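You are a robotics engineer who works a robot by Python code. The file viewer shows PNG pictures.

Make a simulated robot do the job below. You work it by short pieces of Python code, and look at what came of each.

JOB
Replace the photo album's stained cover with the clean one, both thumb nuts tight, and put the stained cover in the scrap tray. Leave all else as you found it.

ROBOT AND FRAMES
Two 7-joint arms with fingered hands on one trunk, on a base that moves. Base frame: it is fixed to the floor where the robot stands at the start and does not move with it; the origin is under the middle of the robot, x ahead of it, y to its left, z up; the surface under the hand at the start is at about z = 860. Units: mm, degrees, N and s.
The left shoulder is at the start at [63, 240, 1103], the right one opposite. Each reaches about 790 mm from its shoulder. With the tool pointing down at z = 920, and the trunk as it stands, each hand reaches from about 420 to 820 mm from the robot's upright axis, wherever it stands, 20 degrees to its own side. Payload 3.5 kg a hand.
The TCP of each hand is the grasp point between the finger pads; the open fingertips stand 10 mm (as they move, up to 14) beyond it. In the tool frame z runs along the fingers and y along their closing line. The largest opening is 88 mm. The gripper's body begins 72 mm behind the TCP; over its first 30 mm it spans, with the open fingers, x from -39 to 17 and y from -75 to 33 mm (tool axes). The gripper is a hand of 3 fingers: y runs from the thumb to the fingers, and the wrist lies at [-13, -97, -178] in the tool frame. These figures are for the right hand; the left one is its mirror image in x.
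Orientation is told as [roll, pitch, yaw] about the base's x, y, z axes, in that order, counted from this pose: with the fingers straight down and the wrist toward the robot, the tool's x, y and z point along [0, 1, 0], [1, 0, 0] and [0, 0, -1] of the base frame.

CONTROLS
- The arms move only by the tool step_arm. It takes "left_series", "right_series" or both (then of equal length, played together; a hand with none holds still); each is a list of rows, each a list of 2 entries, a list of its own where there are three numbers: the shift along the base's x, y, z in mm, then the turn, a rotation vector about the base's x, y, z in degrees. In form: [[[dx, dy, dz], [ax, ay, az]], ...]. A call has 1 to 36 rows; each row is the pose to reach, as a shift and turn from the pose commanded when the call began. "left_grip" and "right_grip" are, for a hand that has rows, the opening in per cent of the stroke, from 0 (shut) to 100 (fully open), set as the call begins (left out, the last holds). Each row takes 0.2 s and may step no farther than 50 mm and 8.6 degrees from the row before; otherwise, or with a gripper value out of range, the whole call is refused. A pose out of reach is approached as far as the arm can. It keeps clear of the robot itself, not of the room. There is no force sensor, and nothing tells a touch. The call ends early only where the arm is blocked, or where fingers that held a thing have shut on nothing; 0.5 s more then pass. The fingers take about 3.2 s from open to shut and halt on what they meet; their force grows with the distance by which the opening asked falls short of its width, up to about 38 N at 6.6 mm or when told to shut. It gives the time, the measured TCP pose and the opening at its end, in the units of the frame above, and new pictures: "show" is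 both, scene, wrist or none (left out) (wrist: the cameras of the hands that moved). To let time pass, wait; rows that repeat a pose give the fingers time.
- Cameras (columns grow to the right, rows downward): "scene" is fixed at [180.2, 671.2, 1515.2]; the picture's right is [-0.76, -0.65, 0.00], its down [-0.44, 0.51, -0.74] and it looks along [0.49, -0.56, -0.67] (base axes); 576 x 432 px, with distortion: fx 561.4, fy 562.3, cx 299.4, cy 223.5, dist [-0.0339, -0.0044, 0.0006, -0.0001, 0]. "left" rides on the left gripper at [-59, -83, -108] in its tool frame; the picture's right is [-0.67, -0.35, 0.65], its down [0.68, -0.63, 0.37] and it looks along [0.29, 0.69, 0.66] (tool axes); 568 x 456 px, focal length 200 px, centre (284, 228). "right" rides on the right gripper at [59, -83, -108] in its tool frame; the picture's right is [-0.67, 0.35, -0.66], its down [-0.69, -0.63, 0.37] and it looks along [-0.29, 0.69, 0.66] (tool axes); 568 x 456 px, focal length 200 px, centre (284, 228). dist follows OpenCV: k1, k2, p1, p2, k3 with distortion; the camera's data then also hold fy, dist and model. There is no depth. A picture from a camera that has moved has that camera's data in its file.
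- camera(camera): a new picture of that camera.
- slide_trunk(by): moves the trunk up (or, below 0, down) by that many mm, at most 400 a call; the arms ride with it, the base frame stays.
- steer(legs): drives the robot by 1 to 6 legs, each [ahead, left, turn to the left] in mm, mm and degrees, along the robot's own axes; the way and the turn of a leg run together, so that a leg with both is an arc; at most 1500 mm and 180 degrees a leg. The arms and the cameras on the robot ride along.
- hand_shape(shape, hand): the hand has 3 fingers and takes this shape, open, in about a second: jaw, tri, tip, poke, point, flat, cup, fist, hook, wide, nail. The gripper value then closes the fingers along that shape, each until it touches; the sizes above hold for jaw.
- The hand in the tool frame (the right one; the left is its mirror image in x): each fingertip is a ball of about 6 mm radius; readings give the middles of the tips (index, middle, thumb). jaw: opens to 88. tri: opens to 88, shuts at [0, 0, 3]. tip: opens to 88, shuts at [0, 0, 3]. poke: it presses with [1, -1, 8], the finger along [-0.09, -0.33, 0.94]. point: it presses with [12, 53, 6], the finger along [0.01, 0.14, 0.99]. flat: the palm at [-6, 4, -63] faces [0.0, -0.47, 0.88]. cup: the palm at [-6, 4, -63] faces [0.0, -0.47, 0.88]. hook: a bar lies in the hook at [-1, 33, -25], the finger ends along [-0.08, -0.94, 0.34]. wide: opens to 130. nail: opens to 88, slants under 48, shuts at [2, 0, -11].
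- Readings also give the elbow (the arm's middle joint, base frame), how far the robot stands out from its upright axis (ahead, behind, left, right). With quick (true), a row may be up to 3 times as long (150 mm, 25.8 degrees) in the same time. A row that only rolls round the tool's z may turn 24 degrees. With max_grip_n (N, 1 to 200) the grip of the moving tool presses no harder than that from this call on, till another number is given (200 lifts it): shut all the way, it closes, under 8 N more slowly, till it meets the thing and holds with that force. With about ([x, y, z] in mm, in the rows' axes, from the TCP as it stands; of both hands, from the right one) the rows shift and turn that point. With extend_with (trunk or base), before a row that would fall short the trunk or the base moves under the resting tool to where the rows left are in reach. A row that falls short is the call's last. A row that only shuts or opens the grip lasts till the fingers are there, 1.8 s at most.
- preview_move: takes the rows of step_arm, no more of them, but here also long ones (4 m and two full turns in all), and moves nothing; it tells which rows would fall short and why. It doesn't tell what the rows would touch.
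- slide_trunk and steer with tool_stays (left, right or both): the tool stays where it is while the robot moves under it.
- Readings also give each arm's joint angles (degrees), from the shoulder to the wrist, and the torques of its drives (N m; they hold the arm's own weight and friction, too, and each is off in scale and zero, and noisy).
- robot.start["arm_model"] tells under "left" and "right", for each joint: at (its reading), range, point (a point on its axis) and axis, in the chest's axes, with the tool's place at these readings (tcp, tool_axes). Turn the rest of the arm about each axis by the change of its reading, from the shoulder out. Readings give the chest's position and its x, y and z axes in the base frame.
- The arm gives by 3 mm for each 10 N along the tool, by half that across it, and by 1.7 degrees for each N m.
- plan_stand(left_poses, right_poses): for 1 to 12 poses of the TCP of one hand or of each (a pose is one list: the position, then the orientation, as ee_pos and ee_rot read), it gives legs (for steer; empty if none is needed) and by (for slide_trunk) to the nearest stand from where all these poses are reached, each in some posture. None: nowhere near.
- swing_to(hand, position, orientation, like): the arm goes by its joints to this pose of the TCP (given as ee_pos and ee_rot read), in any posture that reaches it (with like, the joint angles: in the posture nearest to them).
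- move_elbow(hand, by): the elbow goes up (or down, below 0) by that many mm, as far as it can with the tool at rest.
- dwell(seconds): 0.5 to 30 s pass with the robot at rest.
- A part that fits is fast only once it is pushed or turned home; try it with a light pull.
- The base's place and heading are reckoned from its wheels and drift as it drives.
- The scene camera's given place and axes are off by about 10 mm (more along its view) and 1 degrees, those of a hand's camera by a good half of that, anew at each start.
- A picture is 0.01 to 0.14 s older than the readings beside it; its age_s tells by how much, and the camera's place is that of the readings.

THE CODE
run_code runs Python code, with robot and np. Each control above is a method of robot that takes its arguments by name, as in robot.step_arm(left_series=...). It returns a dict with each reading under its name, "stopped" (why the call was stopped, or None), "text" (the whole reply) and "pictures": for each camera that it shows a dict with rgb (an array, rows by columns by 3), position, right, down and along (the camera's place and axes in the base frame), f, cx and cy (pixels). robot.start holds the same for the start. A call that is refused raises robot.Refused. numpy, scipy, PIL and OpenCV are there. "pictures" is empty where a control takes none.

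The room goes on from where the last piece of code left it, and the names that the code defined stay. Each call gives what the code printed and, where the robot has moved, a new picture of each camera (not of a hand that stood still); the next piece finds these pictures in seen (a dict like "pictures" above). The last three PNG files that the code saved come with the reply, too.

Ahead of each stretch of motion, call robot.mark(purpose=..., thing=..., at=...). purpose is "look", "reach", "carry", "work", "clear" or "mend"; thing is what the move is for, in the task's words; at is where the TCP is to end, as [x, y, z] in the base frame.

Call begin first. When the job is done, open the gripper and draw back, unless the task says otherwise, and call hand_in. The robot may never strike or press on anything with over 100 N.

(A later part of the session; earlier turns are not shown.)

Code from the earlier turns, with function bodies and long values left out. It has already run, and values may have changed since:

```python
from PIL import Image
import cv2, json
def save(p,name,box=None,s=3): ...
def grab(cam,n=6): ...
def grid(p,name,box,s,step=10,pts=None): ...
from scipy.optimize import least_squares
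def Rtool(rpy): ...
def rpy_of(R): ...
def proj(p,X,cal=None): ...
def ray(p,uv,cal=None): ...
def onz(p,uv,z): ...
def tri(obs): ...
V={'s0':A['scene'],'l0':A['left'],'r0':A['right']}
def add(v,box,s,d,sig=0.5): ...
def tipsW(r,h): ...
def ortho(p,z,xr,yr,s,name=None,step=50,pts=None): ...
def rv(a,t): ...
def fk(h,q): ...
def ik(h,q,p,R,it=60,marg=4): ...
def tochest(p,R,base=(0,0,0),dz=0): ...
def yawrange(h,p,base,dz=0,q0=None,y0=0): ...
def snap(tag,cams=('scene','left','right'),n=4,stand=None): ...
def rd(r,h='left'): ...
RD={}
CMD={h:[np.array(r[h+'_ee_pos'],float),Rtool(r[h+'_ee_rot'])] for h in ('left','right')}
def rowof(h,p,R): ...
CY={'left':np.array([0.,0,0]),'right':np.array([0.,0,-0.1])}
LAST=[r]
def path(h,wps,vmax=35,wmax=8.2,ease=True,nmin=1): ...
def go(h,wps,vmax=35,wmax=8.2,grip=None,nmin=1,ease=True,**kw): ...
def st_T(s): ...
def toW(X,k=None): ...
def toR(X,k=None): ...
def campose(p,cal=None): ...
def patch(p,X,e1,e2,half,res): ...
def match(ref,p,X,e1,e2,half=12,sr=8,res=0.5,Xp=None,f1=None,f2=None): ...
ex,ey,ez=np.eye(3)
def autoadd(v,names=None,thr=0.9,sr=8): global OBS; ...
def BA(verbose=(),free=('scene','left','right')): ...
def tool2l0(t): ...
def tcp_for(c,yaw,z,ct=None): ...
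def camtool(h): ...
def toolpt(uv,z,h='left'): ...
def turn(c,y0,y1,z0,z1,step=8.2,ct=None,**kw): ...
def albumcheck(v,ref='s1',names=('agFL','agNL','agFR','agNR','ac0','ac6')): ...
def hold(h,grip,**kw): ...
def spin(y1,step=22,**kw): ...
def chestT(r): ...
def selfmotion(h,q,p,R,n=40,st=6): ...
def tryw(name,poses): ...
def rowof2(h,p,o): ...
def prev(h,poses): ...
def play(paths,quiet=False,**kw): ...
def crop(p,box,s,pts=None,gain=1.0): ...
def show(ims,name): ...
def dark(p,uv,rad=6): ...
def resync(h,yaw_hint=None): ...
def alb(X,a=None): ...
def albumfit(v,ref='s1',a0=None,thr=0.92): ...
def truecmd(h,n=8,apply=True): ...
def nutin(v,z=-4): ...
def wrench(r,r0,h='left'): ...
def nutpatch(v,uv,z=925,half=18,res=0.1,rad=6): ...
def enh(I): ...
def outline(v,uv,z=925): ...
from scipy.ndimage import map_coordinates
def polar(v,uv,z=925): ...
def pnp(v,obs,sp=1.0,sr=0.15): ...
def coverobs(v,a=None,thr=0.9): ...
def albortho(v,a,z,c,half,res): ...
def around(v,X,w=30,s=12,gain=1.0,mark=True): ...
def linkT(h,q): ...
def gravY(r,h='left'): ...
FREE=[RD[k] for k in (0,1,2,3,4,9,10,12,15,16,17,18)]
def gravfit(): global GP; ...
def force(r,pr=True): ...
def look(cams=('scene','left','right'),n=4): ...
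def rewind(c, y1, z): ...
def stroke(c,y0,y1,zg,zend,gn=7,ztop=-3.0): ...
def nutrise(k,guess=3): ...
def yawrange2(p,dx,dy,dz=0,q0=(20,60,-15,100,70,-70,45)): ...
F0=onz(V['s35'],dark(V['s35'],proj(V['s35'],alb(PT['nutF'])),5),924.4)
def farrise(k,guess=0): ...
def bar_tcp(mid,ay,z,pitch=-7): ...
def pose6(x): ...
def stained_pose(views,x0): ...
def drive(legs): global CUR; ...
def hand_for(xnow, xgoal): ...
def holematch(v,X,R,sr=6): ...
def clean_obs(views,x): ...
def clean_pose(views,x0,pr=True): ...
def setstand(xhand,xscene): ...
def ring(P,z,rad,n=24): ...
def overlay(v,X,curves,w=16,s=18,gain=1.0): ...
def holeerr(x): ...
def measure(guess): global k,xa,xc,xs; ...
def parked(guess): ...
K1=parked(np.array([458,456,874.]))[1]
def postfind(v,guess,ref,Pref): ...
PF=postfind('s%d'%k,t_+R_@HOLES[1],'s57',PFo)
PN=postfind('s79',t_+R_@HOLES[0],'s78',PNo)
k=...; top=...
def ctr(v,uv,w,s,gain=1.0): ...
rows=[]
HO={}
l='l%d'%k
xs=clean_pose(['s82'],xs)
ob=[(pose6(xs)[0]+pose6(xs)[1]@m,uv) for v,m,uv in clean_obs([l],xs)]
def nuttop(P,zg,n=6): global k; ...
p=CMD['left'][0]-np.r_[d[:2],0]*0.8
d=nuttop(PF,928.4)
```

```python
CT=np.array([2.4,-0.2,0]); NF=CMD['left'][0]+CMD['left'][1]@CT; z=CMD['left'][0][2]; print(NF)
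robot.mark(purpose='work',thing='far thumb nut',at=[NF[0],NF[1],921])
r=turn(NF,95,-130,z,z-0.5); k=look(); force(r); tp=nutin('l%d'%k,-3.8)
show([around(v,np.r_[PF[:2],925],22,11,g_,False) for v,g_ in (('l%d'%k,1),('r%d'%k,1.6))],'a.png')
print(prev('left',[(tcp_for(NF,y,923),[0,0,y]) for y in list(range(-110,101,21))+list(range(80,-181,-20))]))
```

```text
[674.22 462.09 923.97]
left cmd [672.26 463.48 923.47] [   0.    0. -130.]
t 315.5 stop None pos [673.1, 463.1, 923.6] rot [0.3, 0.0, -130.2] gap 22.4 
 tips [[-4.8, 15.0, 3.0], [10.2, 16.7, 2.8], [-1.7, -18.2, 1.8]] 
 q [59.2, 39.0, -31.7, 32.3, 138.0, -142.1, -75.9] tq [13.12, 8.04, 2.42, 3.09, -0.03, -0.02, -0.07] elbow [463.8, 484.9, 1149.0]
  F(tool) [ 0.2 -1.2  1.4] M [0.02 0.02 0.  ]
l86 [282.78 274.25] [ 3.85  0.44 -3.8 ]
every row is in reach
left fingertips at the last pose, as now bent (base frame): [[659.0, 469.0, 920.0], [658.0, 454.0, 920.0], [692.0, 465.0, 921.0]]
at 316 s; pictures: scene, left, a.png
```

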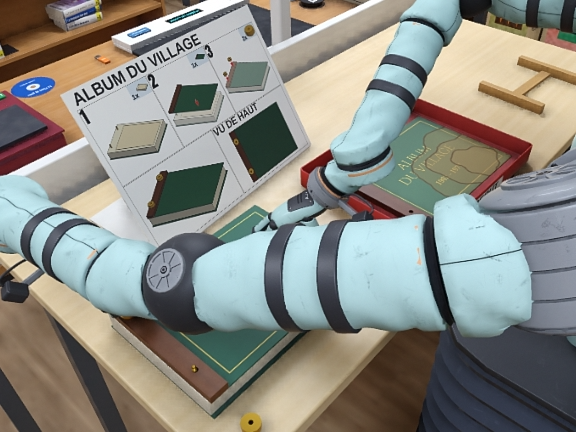

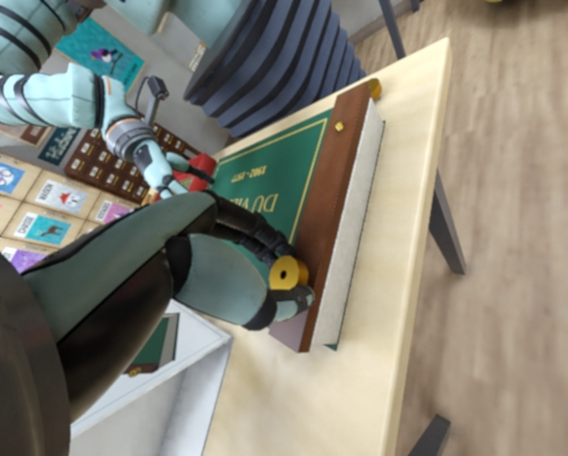

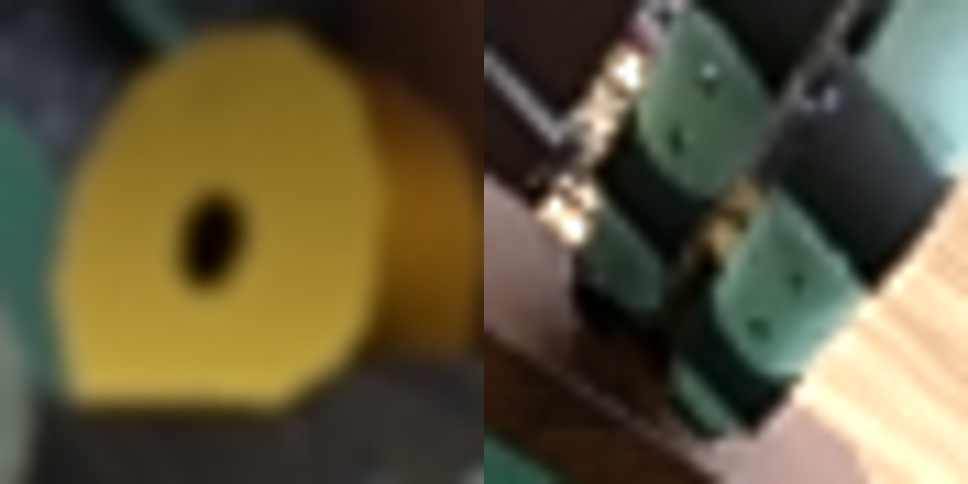

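```python
CT=np.array([2.0,-0.5,0]); NF=NF+[0.3,-0.3,0]
r=rewind(NF,100,924.3); d=nuttop(PF,927.9); nutin('l%d'%k,924.3-d[2])
```

```text
left cmd [676.41 462.63 924.3 ] [  0.   0. 100.]
t 322.7 stop None pos [675.4, 463.1, 924.1] rot [-0.2, 0.2, 100.3] gap 43.1 
 tips [[-5.5, 27.6, 3.0], [8.9, 28.4, 2.8], [0.3, -29.0, 3.3]] 
 q [39.0, 7.2, 8.0, 77.8, 29.6, -154.0, 150.0] tq [11.91, 3.25, -0.31, 5.97, -0.32, -0.33, -0.09] elbow [402.7, 371.4, 1019.6]
l87 err [-0.16 -0.14  0.27 -0.    0.02  0.01] res 0.06574153543454031 2
nut top rel. post [ -0.29  -0.04 928.07] px [285.32 273.09]
  F(tool) [ 0.7 -0.6 -1. ] M [-0.04 -0.03  0.07]
l87 [285.32 273.09] [ 1.64 -0.27 -3.77]
at 323 s; pictures: scene, left
```

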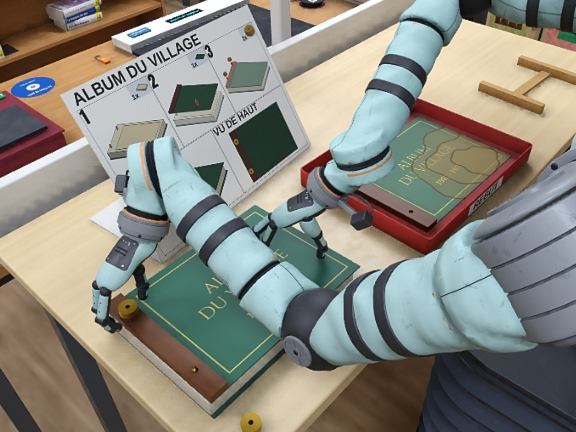

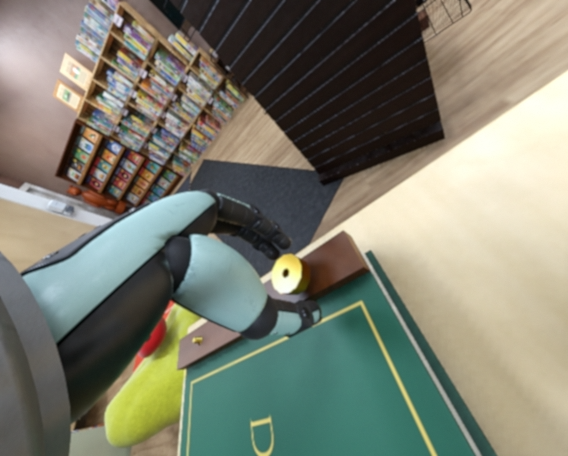

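```python
tot=225; h=d[2]
def screw(c,P,y0,y1,h,y2=None):
    z=CMD['left'][0][2]; drop=(y0-y1)/360
    r=hold('left',0,max_grip_n=7,quiet=True)
    r=turn(c,y0,y1,z,z-drop-0.4,quiet=True); k_=look(('left',),2); print('gap',r['left_finger_gap'],'yaw',r['left_ee_rot'][2],r['left_fingertips']); F,M=force(r); tp=nutin('l%d'%k_,-3.6)
    if np.abs(F).max()>7 or abs(tp[0]-2)>3.5: raise RuntimeError('load')
    rewind(c,y0 if y2 is None else y2,h-drop-3.4); return nuttop(P,h-drop)
for i in range(4):
    d=screw(NF,PF,100,-150,h); tot+=250; dh=h-d[2]; h=d[2]; print('== total',tot,'drop',round(dh,2))
    if not 0.4<dh<1.0: break
```

```text
gap 19.7 yaw -150.0 [[-4.7, 15.0, 3.0], [10.0, 14.7, 2.4], [0.0, -16.4, 2.9]]
  F(tool) [-1.9  0.4  0.2] M [ 0.01 -0.05  0.03]
l88 [283.94 273.05] [ 2.74  0.66 -3.6 ]
left cmd [676.41 462.63 923.98] [  0.   0. 100.]
t 338.1 stop None pos [676.4, 462.9, 924.2] rot [-0.1, 0.1, 99.8] gap 42.1 
 tips [[-5.4, 27.8, 2.5], [9.2, 28.2, 2.8], [0.1, -29.6, 3.2]] 
 q [38.9, 8.0, 7.0, 77.8, 31.8, -154.9, 151.1] tq [11.54, 3.64, -0.04, 5.77, -0.32, -0.27, -0.09] elbow [405.0, 374.8, 1017.0]
l89 err [-0.42 -0.98  0.58 -0.01  0.04  0.05] res 0.09405099793650606 2
nut top rel. post [  0.22   0.07 927.02] px [285.15 273.34]
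  F(tool) [-0.2  0.1  0. ] M [-0.03 -0.03  0.1 ]
== total 475 drop 1.05
at 339 s; pictures: scene
```

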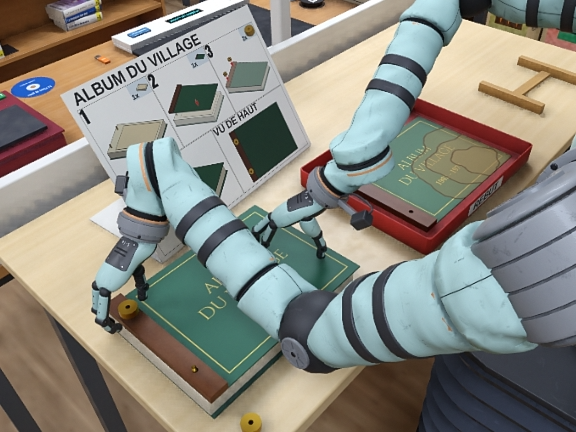

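```python
for i in range(3):
    d=screw(NF,PF,100,-150,h); tot+=250; dh=h-d[2]; h=d[2]; print('== total',tot,'drop',round(dh,2),'expected top',round(928.5-tot/360,2))
    if abs(h-(928.5-tot/360))>0.5: break
clean_pose(['s%d'%k],xs)
show([around(v,np.r_[PF[:2],920],22,11,g_,False) for v,g_ in (('s%d'%k,1.3),('l%d'%k,1),('r%d'%k,1.6))],'a.png')
```

```text
gap 19.9 yaw -150.0 [[-5.1, 15.2, 2.8], [8.6, 14.6, 4.0], [-0.3, -17.0, 2.2]]
  F(tool) [-1.8 -1.1  0.2] M [ 0.01 -0.06  0.01]
l90 [283.4  273.15] [ 3.17  0.92 -3.6 ]
left cmd [676.41 462.63 922.92] [  0.   0. 100.]
t 354.0 stop None pos [676.7, 463.2, 922.9] rot [-0.1, 0.6, 100.2] gap 42.6 
 tips [[-5.2, 27.9, 2.8], [9.0, 27.7, 3.1], [-0.2, -28.6, 2.9]] 
 q [39.1, 6.3, 9.5, 77.7, 26.9, -152.1, 147.4] tq [11.8, 3.27, -0.31, 5.73, -0.32, -0.33, 0.01] elbow [405.7, 364.9, 1017.3]
l91 err [-0.29 -1.83  0.21 -0.01  0.02  0.09] res 0.11934273169742937 2
nut top rel. post [ -0.88  -0.09 926.99] px [285.29 272.88]
  F(tool) [ 0.9 -0.5 -0.5] M [-0.03 -0.01 -0.07]
== total 725 drop 0.03 expected top 926.49
gap 17.5 yaw -150.2 [[-4.9, 15.8, 3.0], [8.4, 15.8, 3.3], [0.2, -17.6, 2.3]]
  F(tool) [-0.6  2.6  1.7] M [ 0.01 -0.05  0.08]
l92 [283.31 272.48] [ 3.02  1.38 -3.6 ]
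left cmd [676.41 462.63 922.89] [  0.   0. 100.]
t 367.7 stop None pos [677.6, 462.4, 922.0] rot [0.0, 0.2, 100.1] gap 43.8 
 tips [[-5.1, 27.8, 3.1], [9.4, 28.2, 3.0], [-0.6, -27.8, 2.9]] 
 q [39.2, 6.5, 9.0, 77.4, 26.9, -152.1, 147.6] tq [11.97, 3.07, -0.23, 5.49, -0.32, -0.33, -0.04] elbow [404.8, 366.2, 1020.9]
l93 err [ 0.01 -0.78 -0.21 -0.   -0.01  0.05] res 0.14403547596799626 2
nut top rel. post [ -0.25  -0.08 925.91] px [284.58 273.49]
  F(tool) [ 0.3 -0.4 -0.1] M [-0.05  0.04 -0.03]
== total 975 drop 1.08 expected top 925.79
gap 21.2 yaw -150.1 [[-4.3, 14.9, 2.4], [9.8, 15.4, 2.3], [-2.0, -18.7, 2.5]]
  F(tool) [-0.7 -0.7  1.1] M [ 0.01 -0.05  0.06]
l94 [283.92 273.47] [ 2.89  0.42 -3.6 ]
left cmd [676.41 462.63 921.81] [  0.   0. 100.]
t 381.7 stop None pos [676.2, 463.5, 920.8] rot [0.0, 0.1, 100.0] gap 44.3 
 tips [[-5.2, 28.4, 2.9], [8.9, 28.3, 2.5], [0.1, -29.4, 2.3]] 
 q [39.3, 5.0, 10.9, 77.4, 21.9, -149.1, 143.8] tq [11.31, 2.83, -0.2, 5.61, -0.19, -0.29, -0.09] elbow [403.7, 359.2, 1019.3]
l95 err [ 0.05 -0.59 -0.24 -0.   -0.02  0.04] res 0.17693151731685933 2
nut top rel. post [ -0.73   0.03 925.64] px [284.62 273.83]
  F(tool) [ 0.9 -0.1  0.3] M [ 0.08 -0.    0.03]
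== total 1225 drop 0.26 expected top 925.1
{'s95': 8} [612.71 460.72 909.8    0.05   0.01  -0.68] rms 0.05
at 382 s; pictures: scene, a.png
```

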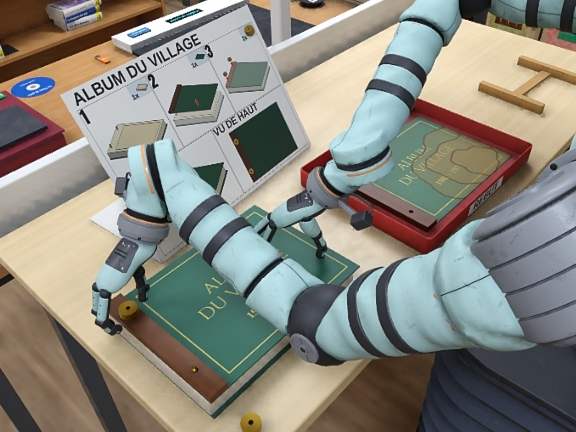

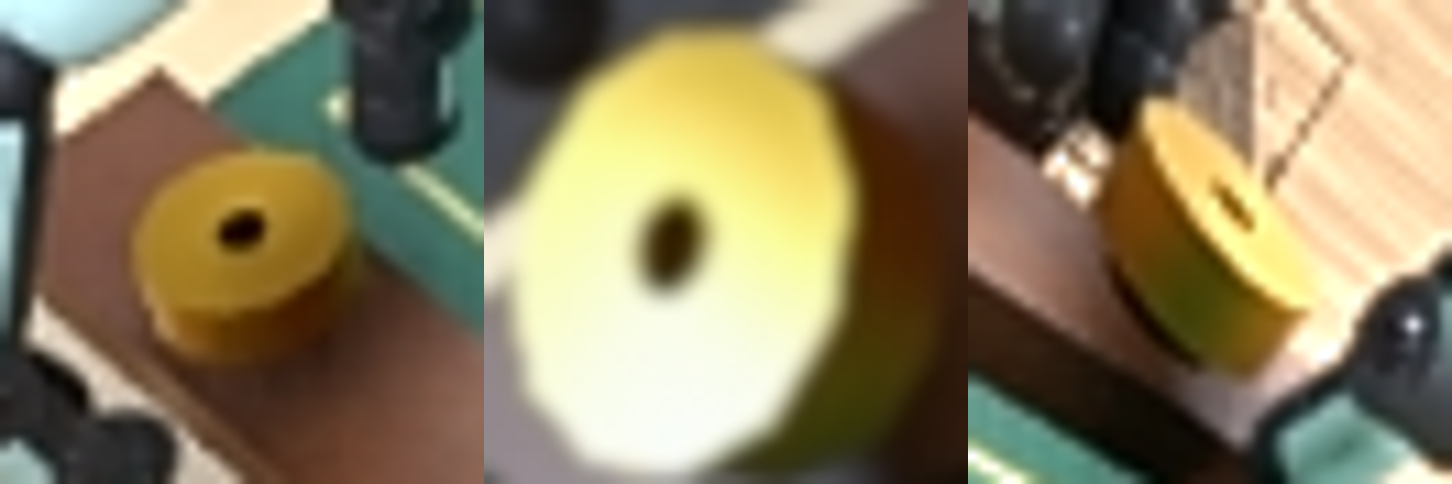

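```python
def axish(s,P,zg):
    h=dark(V[s],dark(V[s],proj(V[s],np.r_[P[:2],zg]),6),5); zs=np.arange(920,940,0.02); e=np.linalg.norm(proj(V[s],np.r_[P[:2],0]+np.outer(zs,ez))-h,axis=1)
    return zs[e.argmin()].round(2),e.min().round(2)
for j in (85,87,89,91,93,95): print(j,axish('s%d'%j,PF,926),postfind('s%d'%j,PN,'s83',PN)[:2]-PN[:2])
xs=clean_pose(['s%d'%k],xs)
```

```text
s85 s83 [545.91 461.33 914.5 ] 0.9351119
85 (np.float64(928.42), np.float64(0.23)) [ 0.17 -0.04]
s87 s83 [546.04 461.45 914.5 ] 0.9486245
87 (np.float64(927.8), np.float64(0.14)) [0.3  0.08]
s89 s83 [545.91 461.5  914.5 ] 0.9407083
89 (np.float64(927.06), np.float64(0.22)) [0.16 0.14]
s91 s83 [545.84 461.56 914.5 ] 0.9376358
91 (np.float64(926.26), np.float64(0.1)) [0.1 0.2]
s93 s83 [545.86 461.56 914.5 ] 0.93950593
93 (np.float64(925.7), np.float64(0.11)) [0.12 0.19]
s95 s83 [545.78 461.5  914.5 ] 0.92621666
95 (np.float64(924.98), np.float64(0.01)) [0.04 0.14]
{'s95': 8} [612.71 460.72 909.8    0.05   0.01  -0.68] rms 0.05
at 382 s; pictures: none, as the robot has not moved
```

```python
from scipy.optimize import minimize
from scipy.ndimage import spline_filter
def tproj(P):
    c,R=camtool('left'); q=(P-c)@R; return np.c_[200.5*q[:,0]/q[:,2]+283.5,200.5*q[:,1]/q[:,2]+227.5]
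def facets(v,z=-3.6,pr=True):
    h=dark(V[v],dark(V[v],(285,273),9)); c=toolpt(h,z); th=np.radians(np.arange(-15,200,2.5)); rr=np.arange(11.2,15.3,0.05)
    P=c+np.c_[np.outer(np.cos(th),rr).ravel(),np.outer(np.sin(th),rr).ravel(),np.zeros(th.size*rr.size)]; q=tproj(P)
    I=np.stack([map_coordinates(V[v]['rgb'][:,:,j].astype(float),[q[:,1],q[:,0]],order=3) for j in range(3)],-1).reshape(len(th),len(rr),3)
    G=np.linalg.norm(np.gradient(I,axis=1),axis=2); gm=G.max(1); W=np.clip(G-0.6*gm[:,None],0,None); ro=(W*rr).sum(1)/W.sum(1)
    w=np.clip(gm/np.percentile(gm,70),0,1)*(np.abs(ro-13.2)<1.3)
    B=np.c_[np.ones_like(th),np.cos(th),np.sin(th),np.cos(2*th),np.sin(2*th),np.cos(4*th),np.sin(4*th),np.cos(12*th),np.sin(12*th)]
    s=least_squares(lambda a:(B@a-ro)*w,np.r_[13.2,np.zeros(8)],loss='cauchy',f_scale=0.08); a=s.x
    ph=np.degrees(np.arctan2(a[-1],a[-2]))/12%30; yaw=RD[int(v[1:])]['left_ee_rot'][2]
    # tool angle th (from tool x toward tool y) is world angle yaw+90-th
    if pr: print(v,'in hand %.1f  world %.1f  amp %.2f'%(ph,(yaw+90-ph)%30,np.hypot(a[-1],a[-2])),'yaw',yaw)
    return ph
for j in (38,39,40,41,42,43,44,45,46,47,81,82,83,84,85,86,87,88,89,90,91,92,93,94,95): facets('l%d'%j)
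```

```text
l38 in hand 8.4  world 26.6  amp 0.16 yaw -115.0
l39 in hand 9.3  world 25.8  amp 0.15 yaw -114.9
l40 in hand 10.8  world 9.4  amp 0.12 yaw -69.8
l41 in hand 15.7  world 19.6  amp 0.17 yaw 95.3
l42 in hand 15.4  world 19.6  amp 0.16 yaw -115.0
l43 in hand 16.0  world 24.2  amp 0.15 yaw 100.2
l44 in hand 11.7  world 23.3  amp 0.17 yaw -115.0
l45 in hand 15.3  world 25.0  amp 0.12 yaw 100.3
l46 in hand 7.0  world 27.9  amp 0.14 yaw -115.1
l47 in hand 15.8  world 24.4  amp 0.13 yaw 100.2
l81 in hand 26.8  world 8.0  amp 0.15 yaw -85.2
l82 in hand 26.2  world 8.6  amp 0.12 yaw -85.2
l83 in hand 0.4  world 4.5  amp 0.16 yaw 94.9
l84 in hand 28.3  world 6.6  amp 0.15 yaw 94.9
l85 in hand 26.6  world 8.3  amp 0.20 yaw 94.9
l86 in hand 25.0  world 24.8  amp 0.18 yaw -130.2
l87 in hand 19.4  world 20.9  amp 0.17 yaw 100.3
l88 in hand 12.6  world 17.4  amp 0.03 yaw -150.0
l89 in hand 22.3  world 17.5  amp 0.21 yaw 99.8
l90 in hand 14.3  world 15.7  amp 0.10 yaw -150.0
l91 in hand 23.5  world 16.7  amp 0.15 yaw 100.2
l92 in hand 16.2  world 13.6  amp 0.10 yaw -150.2
l93 in hand 24.2  world 15.9  amp 0.14 yaw 100.1
l94 in hand 16.3  world 13.6  amp 0.14 yaw -150.1
l95 in hand 24.8  world 15.2  amp 0.18 yaw 100.0
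at 382 s; pictures: none, as the robot has not moved
```

```python
def state(z=-3.4):
    global k
    k=look(('left','scene'),4); r=LAST[0]; ph=facets('l%d'%k,z); tp=toolpt(dark(V['l%d'%k],dark(V['l%d'%k],(285,273),9)),z)
    F,M=force(r,False); t7=r['left_joint torques'][6]-(gravY(r)@GP)[6]
    print('    nut',tp[:2].round(1),'F',F.round(1),'Mz %.2f t7 %.2f lag %.1f'%(M[2],t7,(r['left_ee_rot'][2]-CY['left'][2]+180)%360-180),'gap',r['left_finger_gap'],r['left_fingertips']); return ph,tp,F,M
r=go('left',[(np.r_[CMD['left'][0][:2],921.6],CY['left'])],grip=0,max_grip_n=8,quiet=True)
if r['left_finger_gap']>23: r=hold('left',0,quiet=True)
state()
r=turn(NF,100,-45,921.6,921.0,quiet=True); ph,tp,F,M=state(); y=-45
while y>-150:
    r=turn(NF,y,y-20,920.95,920.95,step=7,quiet=True,max_grip_n=16); y-=20
    p2,tp,F,M=state(); slip=(ph-p2+5)%30-5; ph=p2; print('   slip',round(slip,1))
    if slip>6 or np.abs(F).max()>7 or abs(tp[0]-2)>3: break
```

```text
l96 in hand 25.0  world 15.0  amp 0.16 yaw 100.0
    nut [2.7 0.2] F [ 1.5 -0.3 -1. ] Mz -0.04 t7 0.00 lag 0.0 gap 20.4 [[-4.8, 15.5, 4.5], [9.5, 14.8, 2.7], [0.1, -19.0, 0.9]]
l97 in hand 20.1  world 25.1  amp 0.19 yaw -44.8
    nut [3.  0.5] F [-1.2 -1.5  0.5] Mz 0.10 t7 -0.11 lag 0.2 gap 18.6 [[-4.8, 15.5, 4.5], [9.5, 14.8, 2.7], [0.5, -17.9, 1.7]]
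l98 in hand 18.4  world 6.6  amp 0.18 yaw -65.0
    nut [3.5 0.9] F [-1.6 -0.1  1.2] Mz 0.03 t7 0.01 lag 0.0 gap 18.5 [[-6.8, 13.4, 2.9], [10.2, 14.4, 3.1], [-0.3, -17.2, 1.8]]
   slip 1.7
l99 in hand 15.5  world 19.6  amp 0.11 yaw -84.9
    nut [3.4 0.8] F [-1.1 -0.5  0.6] Mz 0.08 t7 0.01 lag 0.1 gap 18.7 [[-6.8, 13.4, 2.9], [10.2, 14.4, 3.1], [-0.3, -17.2, 1.8]]
   slip 2.8
l100 in hand 17.1  world 27.6  amp 0.16 yaw -105.3
    nut [3.7 0.5] F [ 1.6 -2.4  1.8] Mz 0.02 t7 -0.07 lag -0.3 gap 18.5 [[-4.1, 13.6, 2.6], [10.2, 14.4, 3.1], [-0.3, -17.2, 1.8]]
   slip -1.6
l101 in hand 12.9  world 12.0  amp 0.19 yaw -125.1
    nut [3.1 0.4] F [ 0.3 -2.8  1.4] Mz 0.07 t7 -0.08 lag -0.1 gap 17.9 [[-3.3, 14.8, 3.0], [10.2, 14.4, 3.1], [-1.1, -17.3, 2.2]]
   slip 4.2
l102 in hand 20.3  world 14.5  amp 0.20 yaw -145.2
    nut [3.8 0.5] F [ 0.2 -2.8  2.1] Mz 0.06 t7 -0.05 lag -0.2 gap 18.3 [[-4.5, 14.3, 3.3], [10.2, 14.4, 3.1], [0.8, -17.6, 1.6]]
   slip 22.7
at 397 s; pictures: scene, left
```

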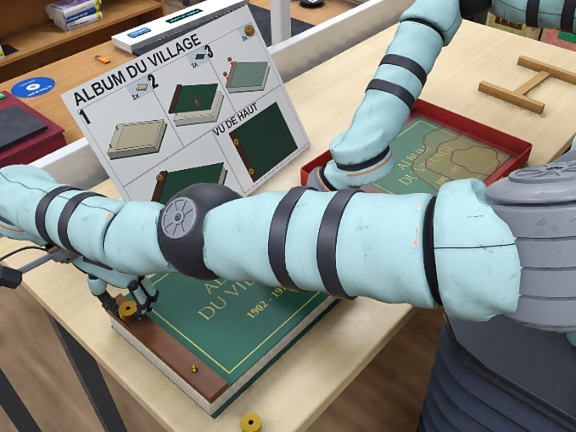

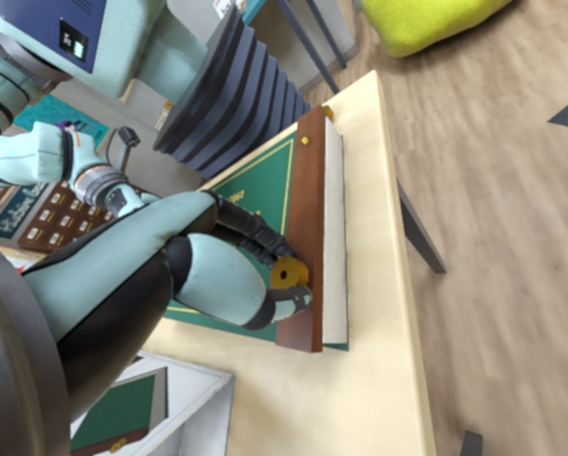

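```python
for j in (95,96,97,98,102):
    try: print(j,axish('s%d'%j,PF,925))
    except Exception as e: print(j,e)
def wpatch(v):
    h=dark(V[v],dark(V[v],(285,273),9)); I=enh(nutpatch(v,h,res=0.1)).copy(); cv2.putText(I,v,(5,20),0,0.7,(0,255,255),2); return I
show([wpatch('l%d'%j) for j in (99,100,101,102)],'a.png')
show([crop(V['l%d'%j],(262,248,312,298),7,gain=1.3) for j in (99,100,101,102)],'b.png')
```

```text
95 (np.float64(924.98), np.float64(0.01))
96 (np.float64(924.96), np.float64(0.05))
97 (np.float64(924.88), np.float64(1.35))
98 (np.float64(923.04), np.float64(2.83))
102 (np.float64(924.36), np.float64(0.19))
at 397 s; pictures: a.png, b.png
```

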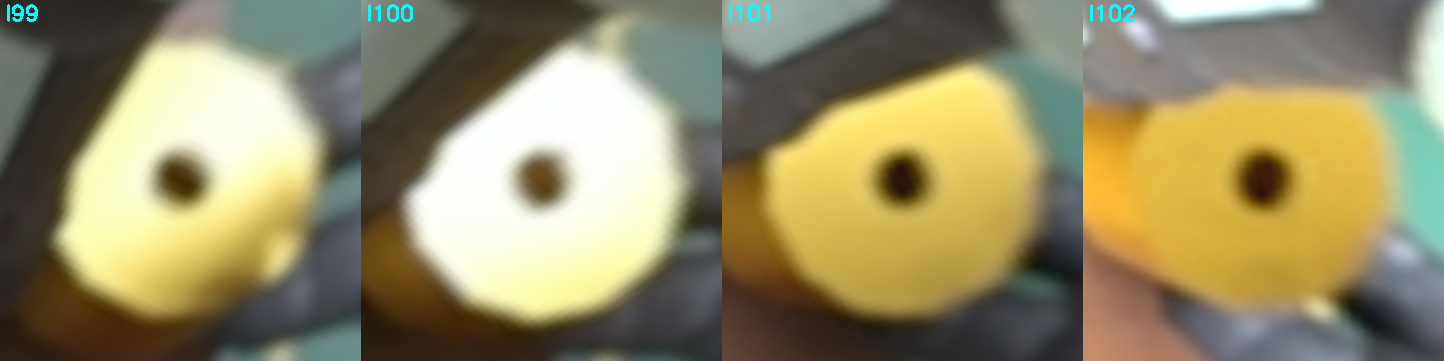

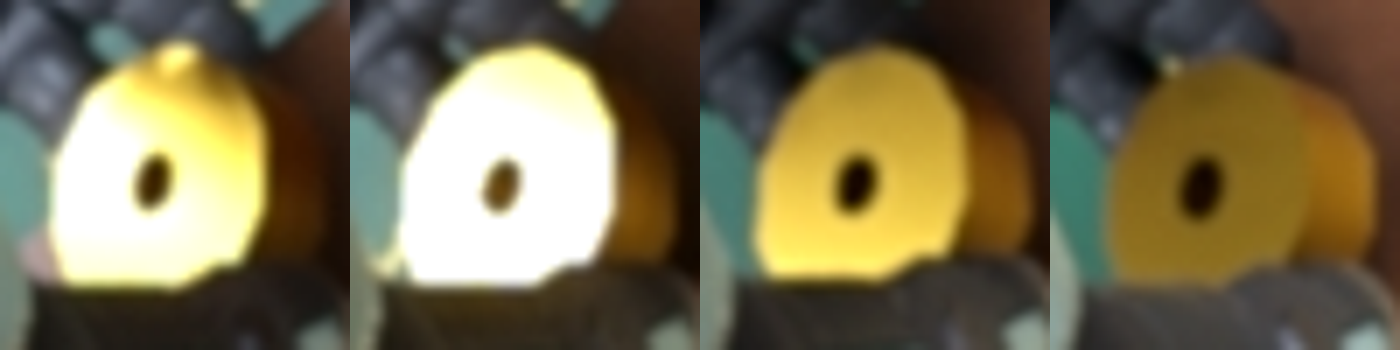

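```python
print(prev('left',[(tcp_for(NF,yy,921),[0,0,yy]) for yy in (-155,-165,-175)]).split('\n')[0])
NF2=NF+CMD['left'][1]@np.array([0.4,0.5,0])
r=turn(NF2,y,y-15,921.1,921.1,step=5,quiet=True,max_grip_n=20); y-=15
p2,tp,F,M=state(); rd(r)
show([crop(V['l%d'%j],(262,248,312,298),9,gain=1.5) for j in (101,102,103)],'b.png')
```

```text
every row is in reach
l103 in hand 18.2  world 1.7  amp 0.22 yaw -160.1
    nut [4.4 0.3] F [ 0.2 -3.3  2.5] Mz 0.11 t7 -0.11 lag -0.1 gap 17.3 [[-4.5, 14.3, 3.3], [10.2, 14.4, 3.1], [2.5, -16.8, 2.6]]
t 400.3 stop None pos [673.4, 464.1, 920.4] rot [0.0, 0.6, -160.1] gap 17.3 
 tips [[-4.5, 14.3, 3.3], [10.2, 14.4, 3.1], [2.5, -16.8, 2.6]] 
 q [68.1, 28.0, -19.7, 13.5, 115.0, -156.9, -100.4] tq [15.12, 6.25, 0.46, 4.24, -0.2, -0.1, -0.14] elbow [491.6, 423.5, 1171.3]
at 400 s; pictures: scene, left, b.png
```

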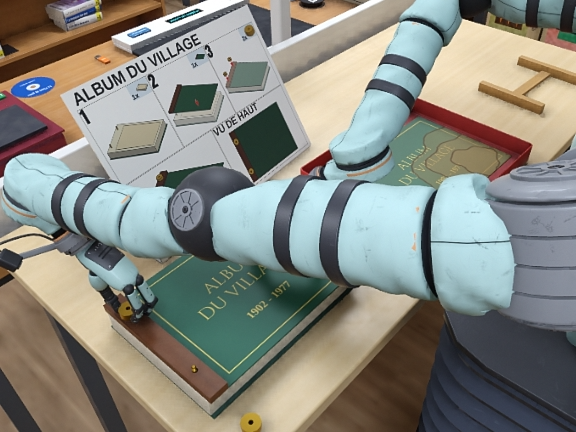

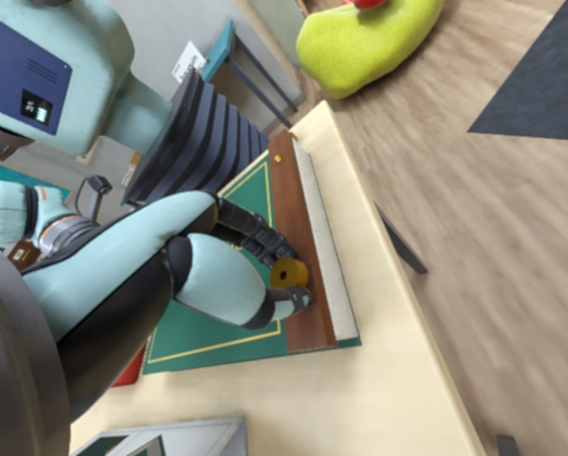

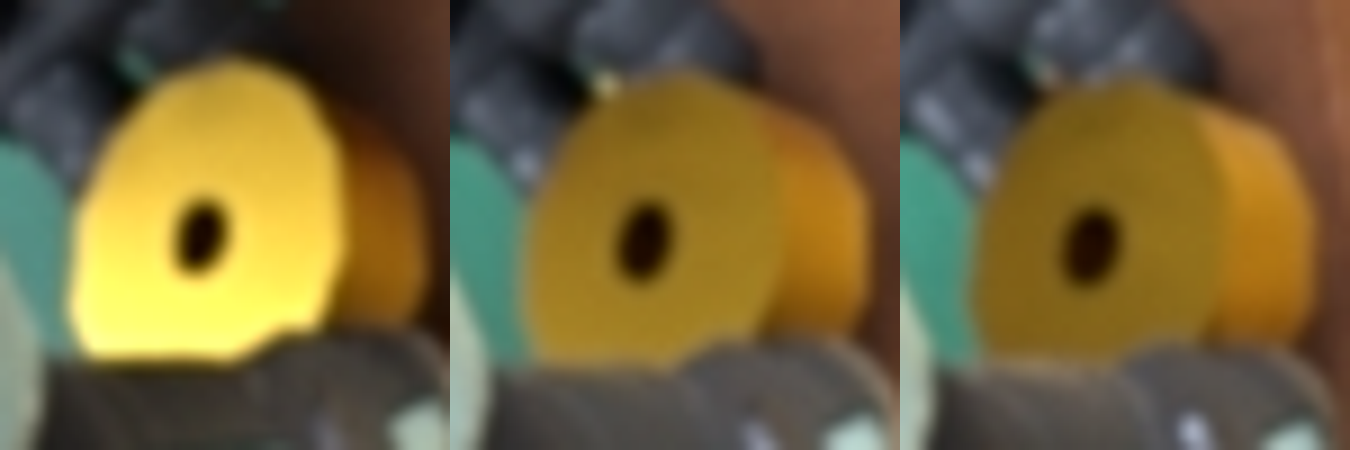

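```python
NF3=NF+[0.5,-0.8,0]
r=rewind(NF3,-75,921.4); ph,tp,F,M=state(-3.0)
if abs(tp[0]-2)<1.5:
    r=hold('left',0,max_grip_n=28,quiet=True); ph,tp,F,M=state(-3.0); y=-75
    for i in range(2):
        if np.abs(F).max()>7 or abs(tp[0]-2)>3: break
        r=turn(NF3,y,y-20,921.3,921.3,step=5,quiet=True); y-=20
        ph,tp,F,M=state(-3.0)
```

```text
left cmd [673.22 459.99 921.4 ] [  0.   0. -75.]
t 407.2 stop None pos [672.8, 460.0, 921.3] rot [0.0, 0.0, -75.1] gap 45.1 
 tips [[-4.9, 28.4, 2.8], [8.5, 28.0, 2.8], [0.0, -28.4, 3.2]] 
 q [34.5, 42.9, -7.4, 68.6, 113.2, -107.6, -37.9] tq [10.89, 8.4, 3.88, 4.37, 0.26, 0.18, -0.02] elbow [373.6, 536.4, 1074.3]
l104 in hand 15.6  world 29.3  amp 0.14 yaw -75.1
    nut [ 4.  -0.7] F [0.1 0.5 0.3] Mz 0.01 t7 0.01 lag -0.1 gap 45.1 [[-4.9, 28.4, 2.8], [8.5, 28.0, 2.8], [0.0, -28.4, 3.2]]
at 407 s; pictures: scene, left
```

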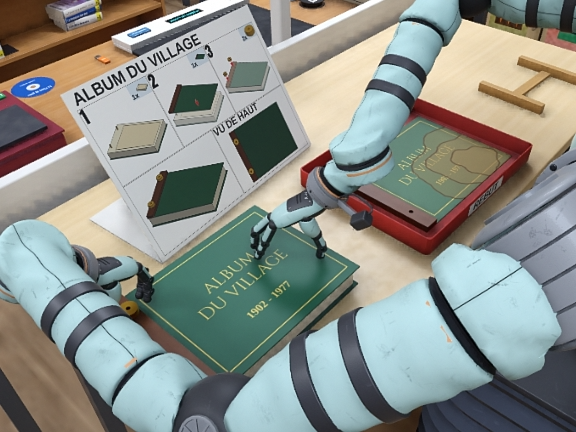

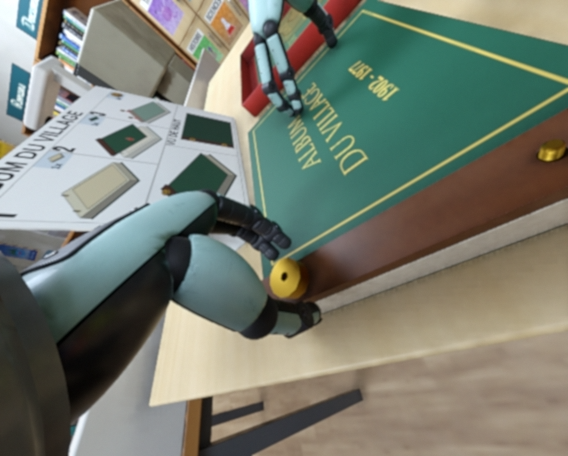

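```python
NF3=NF3+CMD['left'][1]@np.array([1.7,-0.2,0])
r=go('left',[(tcp_for(NF3,-75,921.4),[0,0,-75])],grip=0,max_grip_n=28,quiet=True)
r=hold('left',0,quiet=True); ph,tp,F,M=state(-3.0); y=-75
for i in range(2):
    if np.abs(F).max()>7 or abs(tp[0]-2)>3: break
    r=turn(NF3,y,y-18,921.4,921.4,step=4.5,quiet=True); y-=18
    ph,tp,F,M=state(-3.0)
clean_pose(['s%d'%k],xs)
show([crop(V['l%d'%j],(262,248,312,298),9,gain=1.1) for j in (k-2,k-1,k)],'b.png')
```

```text
l105 in hand 11.6  world 3.3  amp 0.12 yaw -75.1
    nut [ 2.2 -0.8] F [ 0.3 -1.2 -0.2] Mz 0.00 t7 -0.06 lag -0.1 gap 21.5 [[-5.6, 13.2, 3.3], [8.8, 17.7, 4.2], [-0.2, -19.1, 1.7]]
l106 in hand 9.7  world 17.4  amp 0.12 yaw -92.9
    nut [2.4 0.6] F [ 2.6  1.4 -0.6] Mz 0.10 t7 -0.14 lag 0.1 gap 16.0 [[-8.1, 13.3, 2.9], [9.4, 14.6, 2.6], [-0.9, -17.3, 1.8]]
l107 in hand 4.6  world 4.4  amp 0.13 yaw -111.0
    nut [2.1 0.4] F [ 1.5  0.3 -1. ] Mz 0.08 t7 -0.12 lag 0.0 gap 15.9 [[-6.8, 12.7, 2.4], [9.8, 14.3, 1.9], [-3.2, -17.5, 2.2]]
{'s107': 2} [613.17 461.15 909.91   0.04   0.01  -0.8 ] rms 0.0
at 414 s; pictures: scene, left, b.png
```

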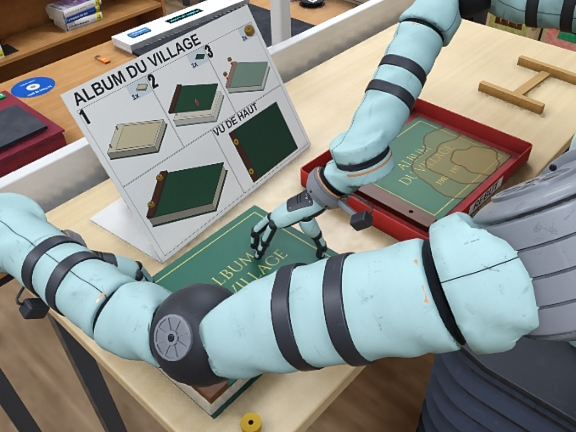

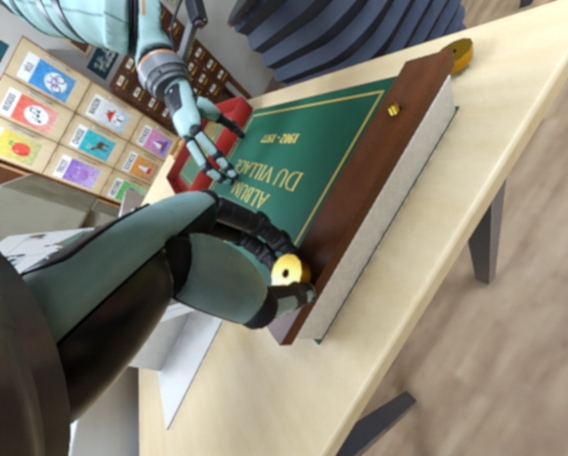

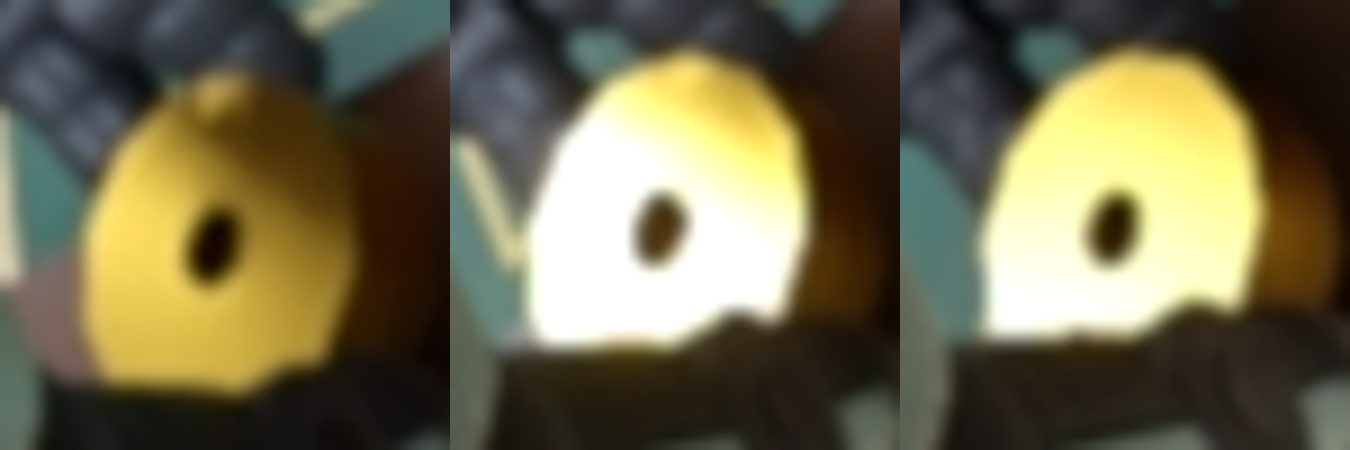

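```python
for i in range(2):
    if np.abs(F).max()>7 or abs(tp[0]-2)>3 or LAST[0]['left_finger_gap']<13: break
    r=turn(NF3,y,y-14,921.4,921.4,step=4.7,quiet=True); y-=14
    ph,tp,F,M=state(-3.0); print(r['left_joint torques'],(gravY(r)@GP).round(2))
print(axish('s%d'%k,PF,925))
show([crop(V['l%d'%j],(262,248,312,298),9,gain=1.1) for j in (k-2,k-1,k)],'b.png')
```

```text
l108 in hand 3.0  world 22.6  amp 0.14 yaw -124.4
    nut [1.8 0.7] F [ 4.4 -0.3 -1.4] Mz 0.33 t7 -0.35 lag 0.6 gap 15.7 [[-6.4, 14.5, 2.6], [9.8, 14.3, 1.9], [-1.9, -15.5, 2.5]]
[16.09, 6.24, 2.67, 5.51, 0.64, 0.36, -0.38] [13.72  7.76  2.14  4.06  0.19  0.06 -0.03]
l109 in hand 23.1  world 18.4  amp 0.08 yaw -138.5
    nut [2.4 0.7] F [ 4.6 -4.2  0.7] Mz 0.35 t7 -0.44 lag 0.5 gap 16.0 [[-4.7, 14.7, 4.0], [10.8, 14.2, 2.9], [-2.8, -15.8, 1.6]]
[16.74, 5.94, 1.89, 5.22, 0.32, 0.2, -0.47] [14.42  7.2   1.35  3.97  0.12 -0.   -0.03]
(np.float64(924.26), np.float64(0.19))
at 418 s; pictures: scene, left, b.png
```

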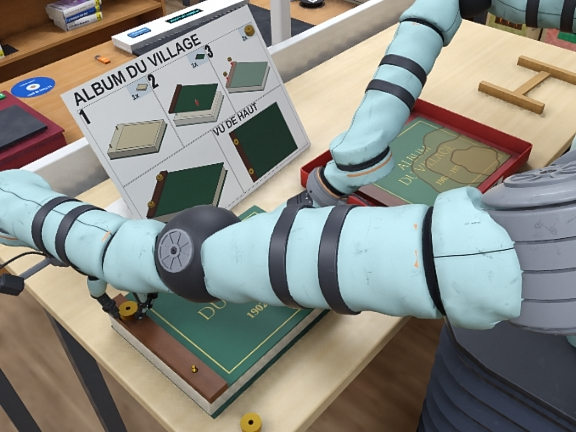

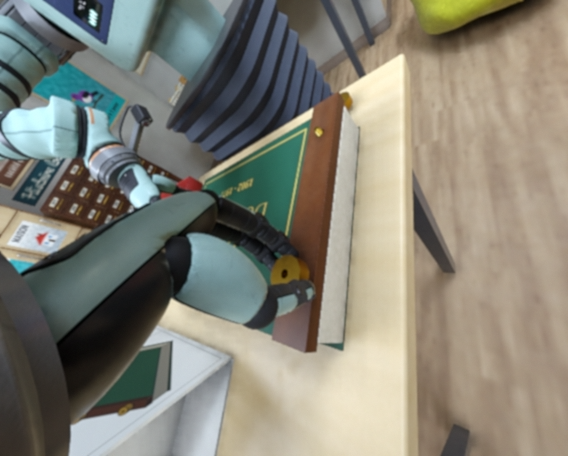

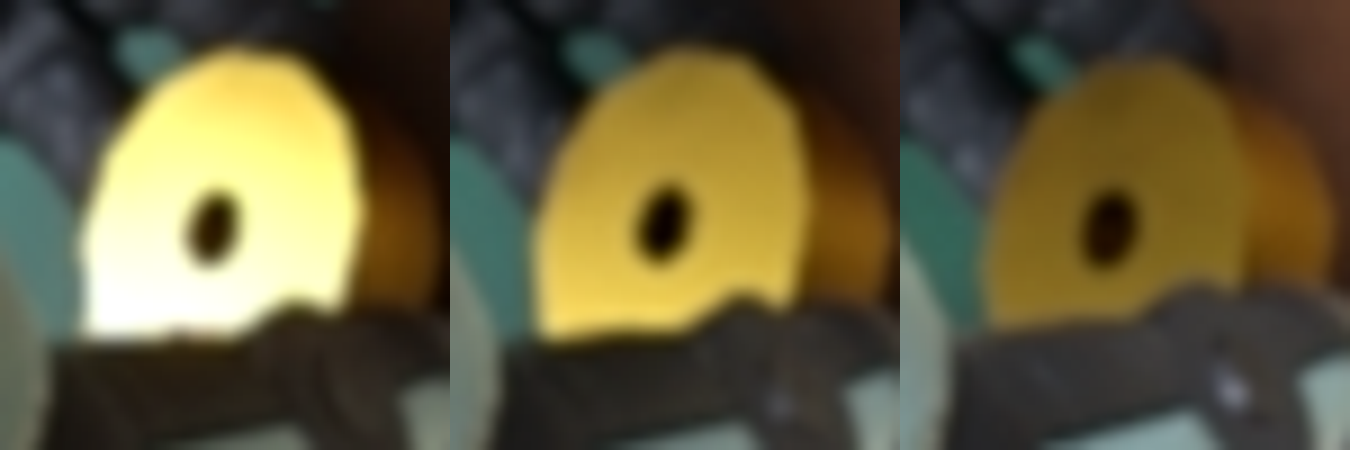

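```python
robot.mark(purpose='clear',thing='far thumb nut',at=[670,462,950])
r=hold('left',50,quiet=True)
if r['left_finger_gap']<36: r=hold('left',50,quiet=True)
state(-2.9)
c=toR(K1)+[2.0,0.6,0]
wl=[(CMD['left'][0]+[0,0,25],[0,0,y+3]),(tcp_for(c,-85,940),[0,0,-85]),(tcp_for(c,-85,893),[0,0,-85])]
t=prev('left',wl+[(tcp_for(c,-85,869),[0,0,-85]),(tcp_for(c,-75,935),[0,0,-75]),(tcp_for(toR(PN),95,942),[0,0,95])]+[(tcp_for(toR(PN),yy,923),[0,0,yy]) for yy in range(95,-226,-20)]); print(t)
if t.startswith('every') or 'row 1,' not in t and 'row 2,' not in t and 'row 3,' not in t and 'row 4,' not in t:
    robot.mark(purpose='reach',thing='thumb nut',at=tcp_for(c,-85,870).tolist())
    r=go('left',wl,vmax=22); FREE.append(r); gravfit(); k=look()
    l='l%d'%k; hl=dark(V[l],dark(V[l],proj(V[l],K1),8)); tp=toolpt(hl,893-873.5); print(hl,tp)
```

```text
l110 in hand 23.0  world 17.9  amp 0.16 yaw -139.1
    nut [1.3 1.2] F [-0.1 -0.1  0.2] Mz 0.01 t7 -0.01 lag -0.1 gap 44.2 [[-4.9, 28.4, 3.0], [9.2, 27.7, 3.0], [-0.8, -29.1, 1.2]]
every row is in reach
left fingertips at the last pose, as now bent (base frame): [[523.0, 486.0, 920.0], [513.0, 476.0, 920.0], [560.0, 443.0, 921.0]]
left cmd [449.3  452.46 893.  ] [  0.   0. -85.]
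t 423.9 stop None pos [449.6, 451.8, 893.3] rot [0.1, 0.3, -85.2] gap 44.2 
 tips [[-4.9, 28.4, 3.0], [9.2, 27.7, 3.0], [-0.5, -29.0, 1.2]] 
 q [-9.0, 54.1, 2.5, 113.8, 118.9, -98.7, -41.5] tq [3.21, 9.21, 4.57, 3.41, 0.27, 0.15, 0.01] elbow [168.6, 596.0, 1069.6]
[305.67 280.64] [ 1.94 -1.01 19.5 ]
at 424 s; pictures: scene, left
```

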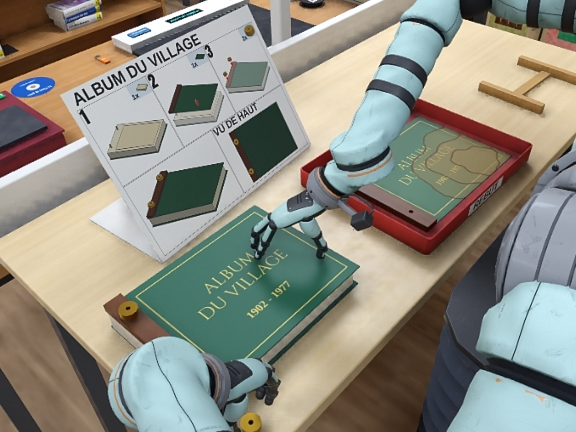

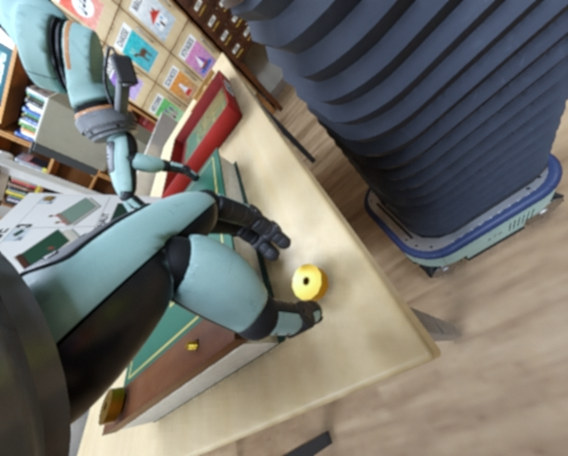

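```python
c=CMD['left'][0]+CMD['left'][1]@(tp+[0,-0.5,0])
r=go('left',[(tcp_for(c,-85,870.0),[0,0,-85])],vmax=9,quiet=True); ph,tp,F,M=state(-3.5)
assert abs(tp[0]-2)<1.3 and abs(tp[1]+0.3)<1.6
r=hold('left',0,max_grip_n=7,quiet=True); ph,tp,F,M=state(-3.5); assert 16<r['left_finger_gap']<24
PN=postfind('s110',PN,'s83',PN); PN=PN+[0.0,0.0,0]
off=np.r_[(NF-toR(PF))[:2],0]; print(off)
CT=np.array([2.4,-0.2,0]); NN=toR(PN)+off
robot.mark(purpose='carry',thing='thumb nut',at=tcp_for(NN,90,925).tolist())
wl=[(CMD['left'][0]+[0,0,55],[0,0,-70]),(tcp_for([505,460],0,942),[0,0,0]),(tcp_for(NN,75,941),[0,0,75]),(tcp_for(NN,90,933),[0,0,90])]
r=go('left',wl,vmax=18); FREE.append(r); gravfit(); xs=clean_pose(['s111'],xs); d=nuttop(PN,936.8)
show([around(v,np.r_[PN[:2],930],24,12,g_,False) for v,g_ in (('s%d'%k,1.3),('l%d'%k,1))],'a.png')
```

```text
l112 in hand 15.0  world 19.8  amp 0.17 yaw -85.2
    nut [2.2 0.3] F [-0.3  0.4  0.3] Mz -0.02 t7 0.01 lag -0.2 gap 44.2 [[-4.9, 28.4, 3.0], [9.2, 27.7, 3.0], [-0.5, -29.0, 1.2]]
l113 in hand 11.5  world 23.3  amp 0.17 yaw -85.2
    nut [1.3 0.5] F [ 0.2 -0.1  1.4] Mz 0.06 t7 -0.05 lag -0.2 gap 20.2 [[-5.4, 16.2, 3.4], [8.6, 14.7, 3.1], [-0.5, -18.2, 1.5]]
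s110 s83 [545.84 461.73 914.5 ] 0.9079653
[0.44 0.63 0.  ]
left cmd [541.22 462.14 933.  ] [ 0.  0. 90.]
t 435.0 stop None pos [541.2, 462.7, 933.3] rot [0.0, 0.3, 90.0] gap 20.9 
 tips [[-4.7, 15.0, 2.7], [9.5, 13.9, 3.0], [-0.5, -18.2, 1.5]] 
 q [15.7, -2.7, 8.7, 117.6, 22.9, -158.8, 129.0] tq [7.4, 1.33, -0.6, 5.05, -0.2, -0.27, -0.04] elbow [289.4, 338.3, 955.4]
{'s111': 11} [612.92 460.82 909.33  -0.02  -0.05  -0.71] rms 0.07
l114 err [ 0.21 -0.84 -0.39 -0.01 -0.01  0.01] res 0.17223984986344476 2
nut top rel. post [  1.55  -1.85 936.68] px [285.3  273.29]
  F(tool) [-0.4  0.6 -0.5] M [0.11 0.07 0.01]
at 436 s; pictures: scene, left, a.png
```

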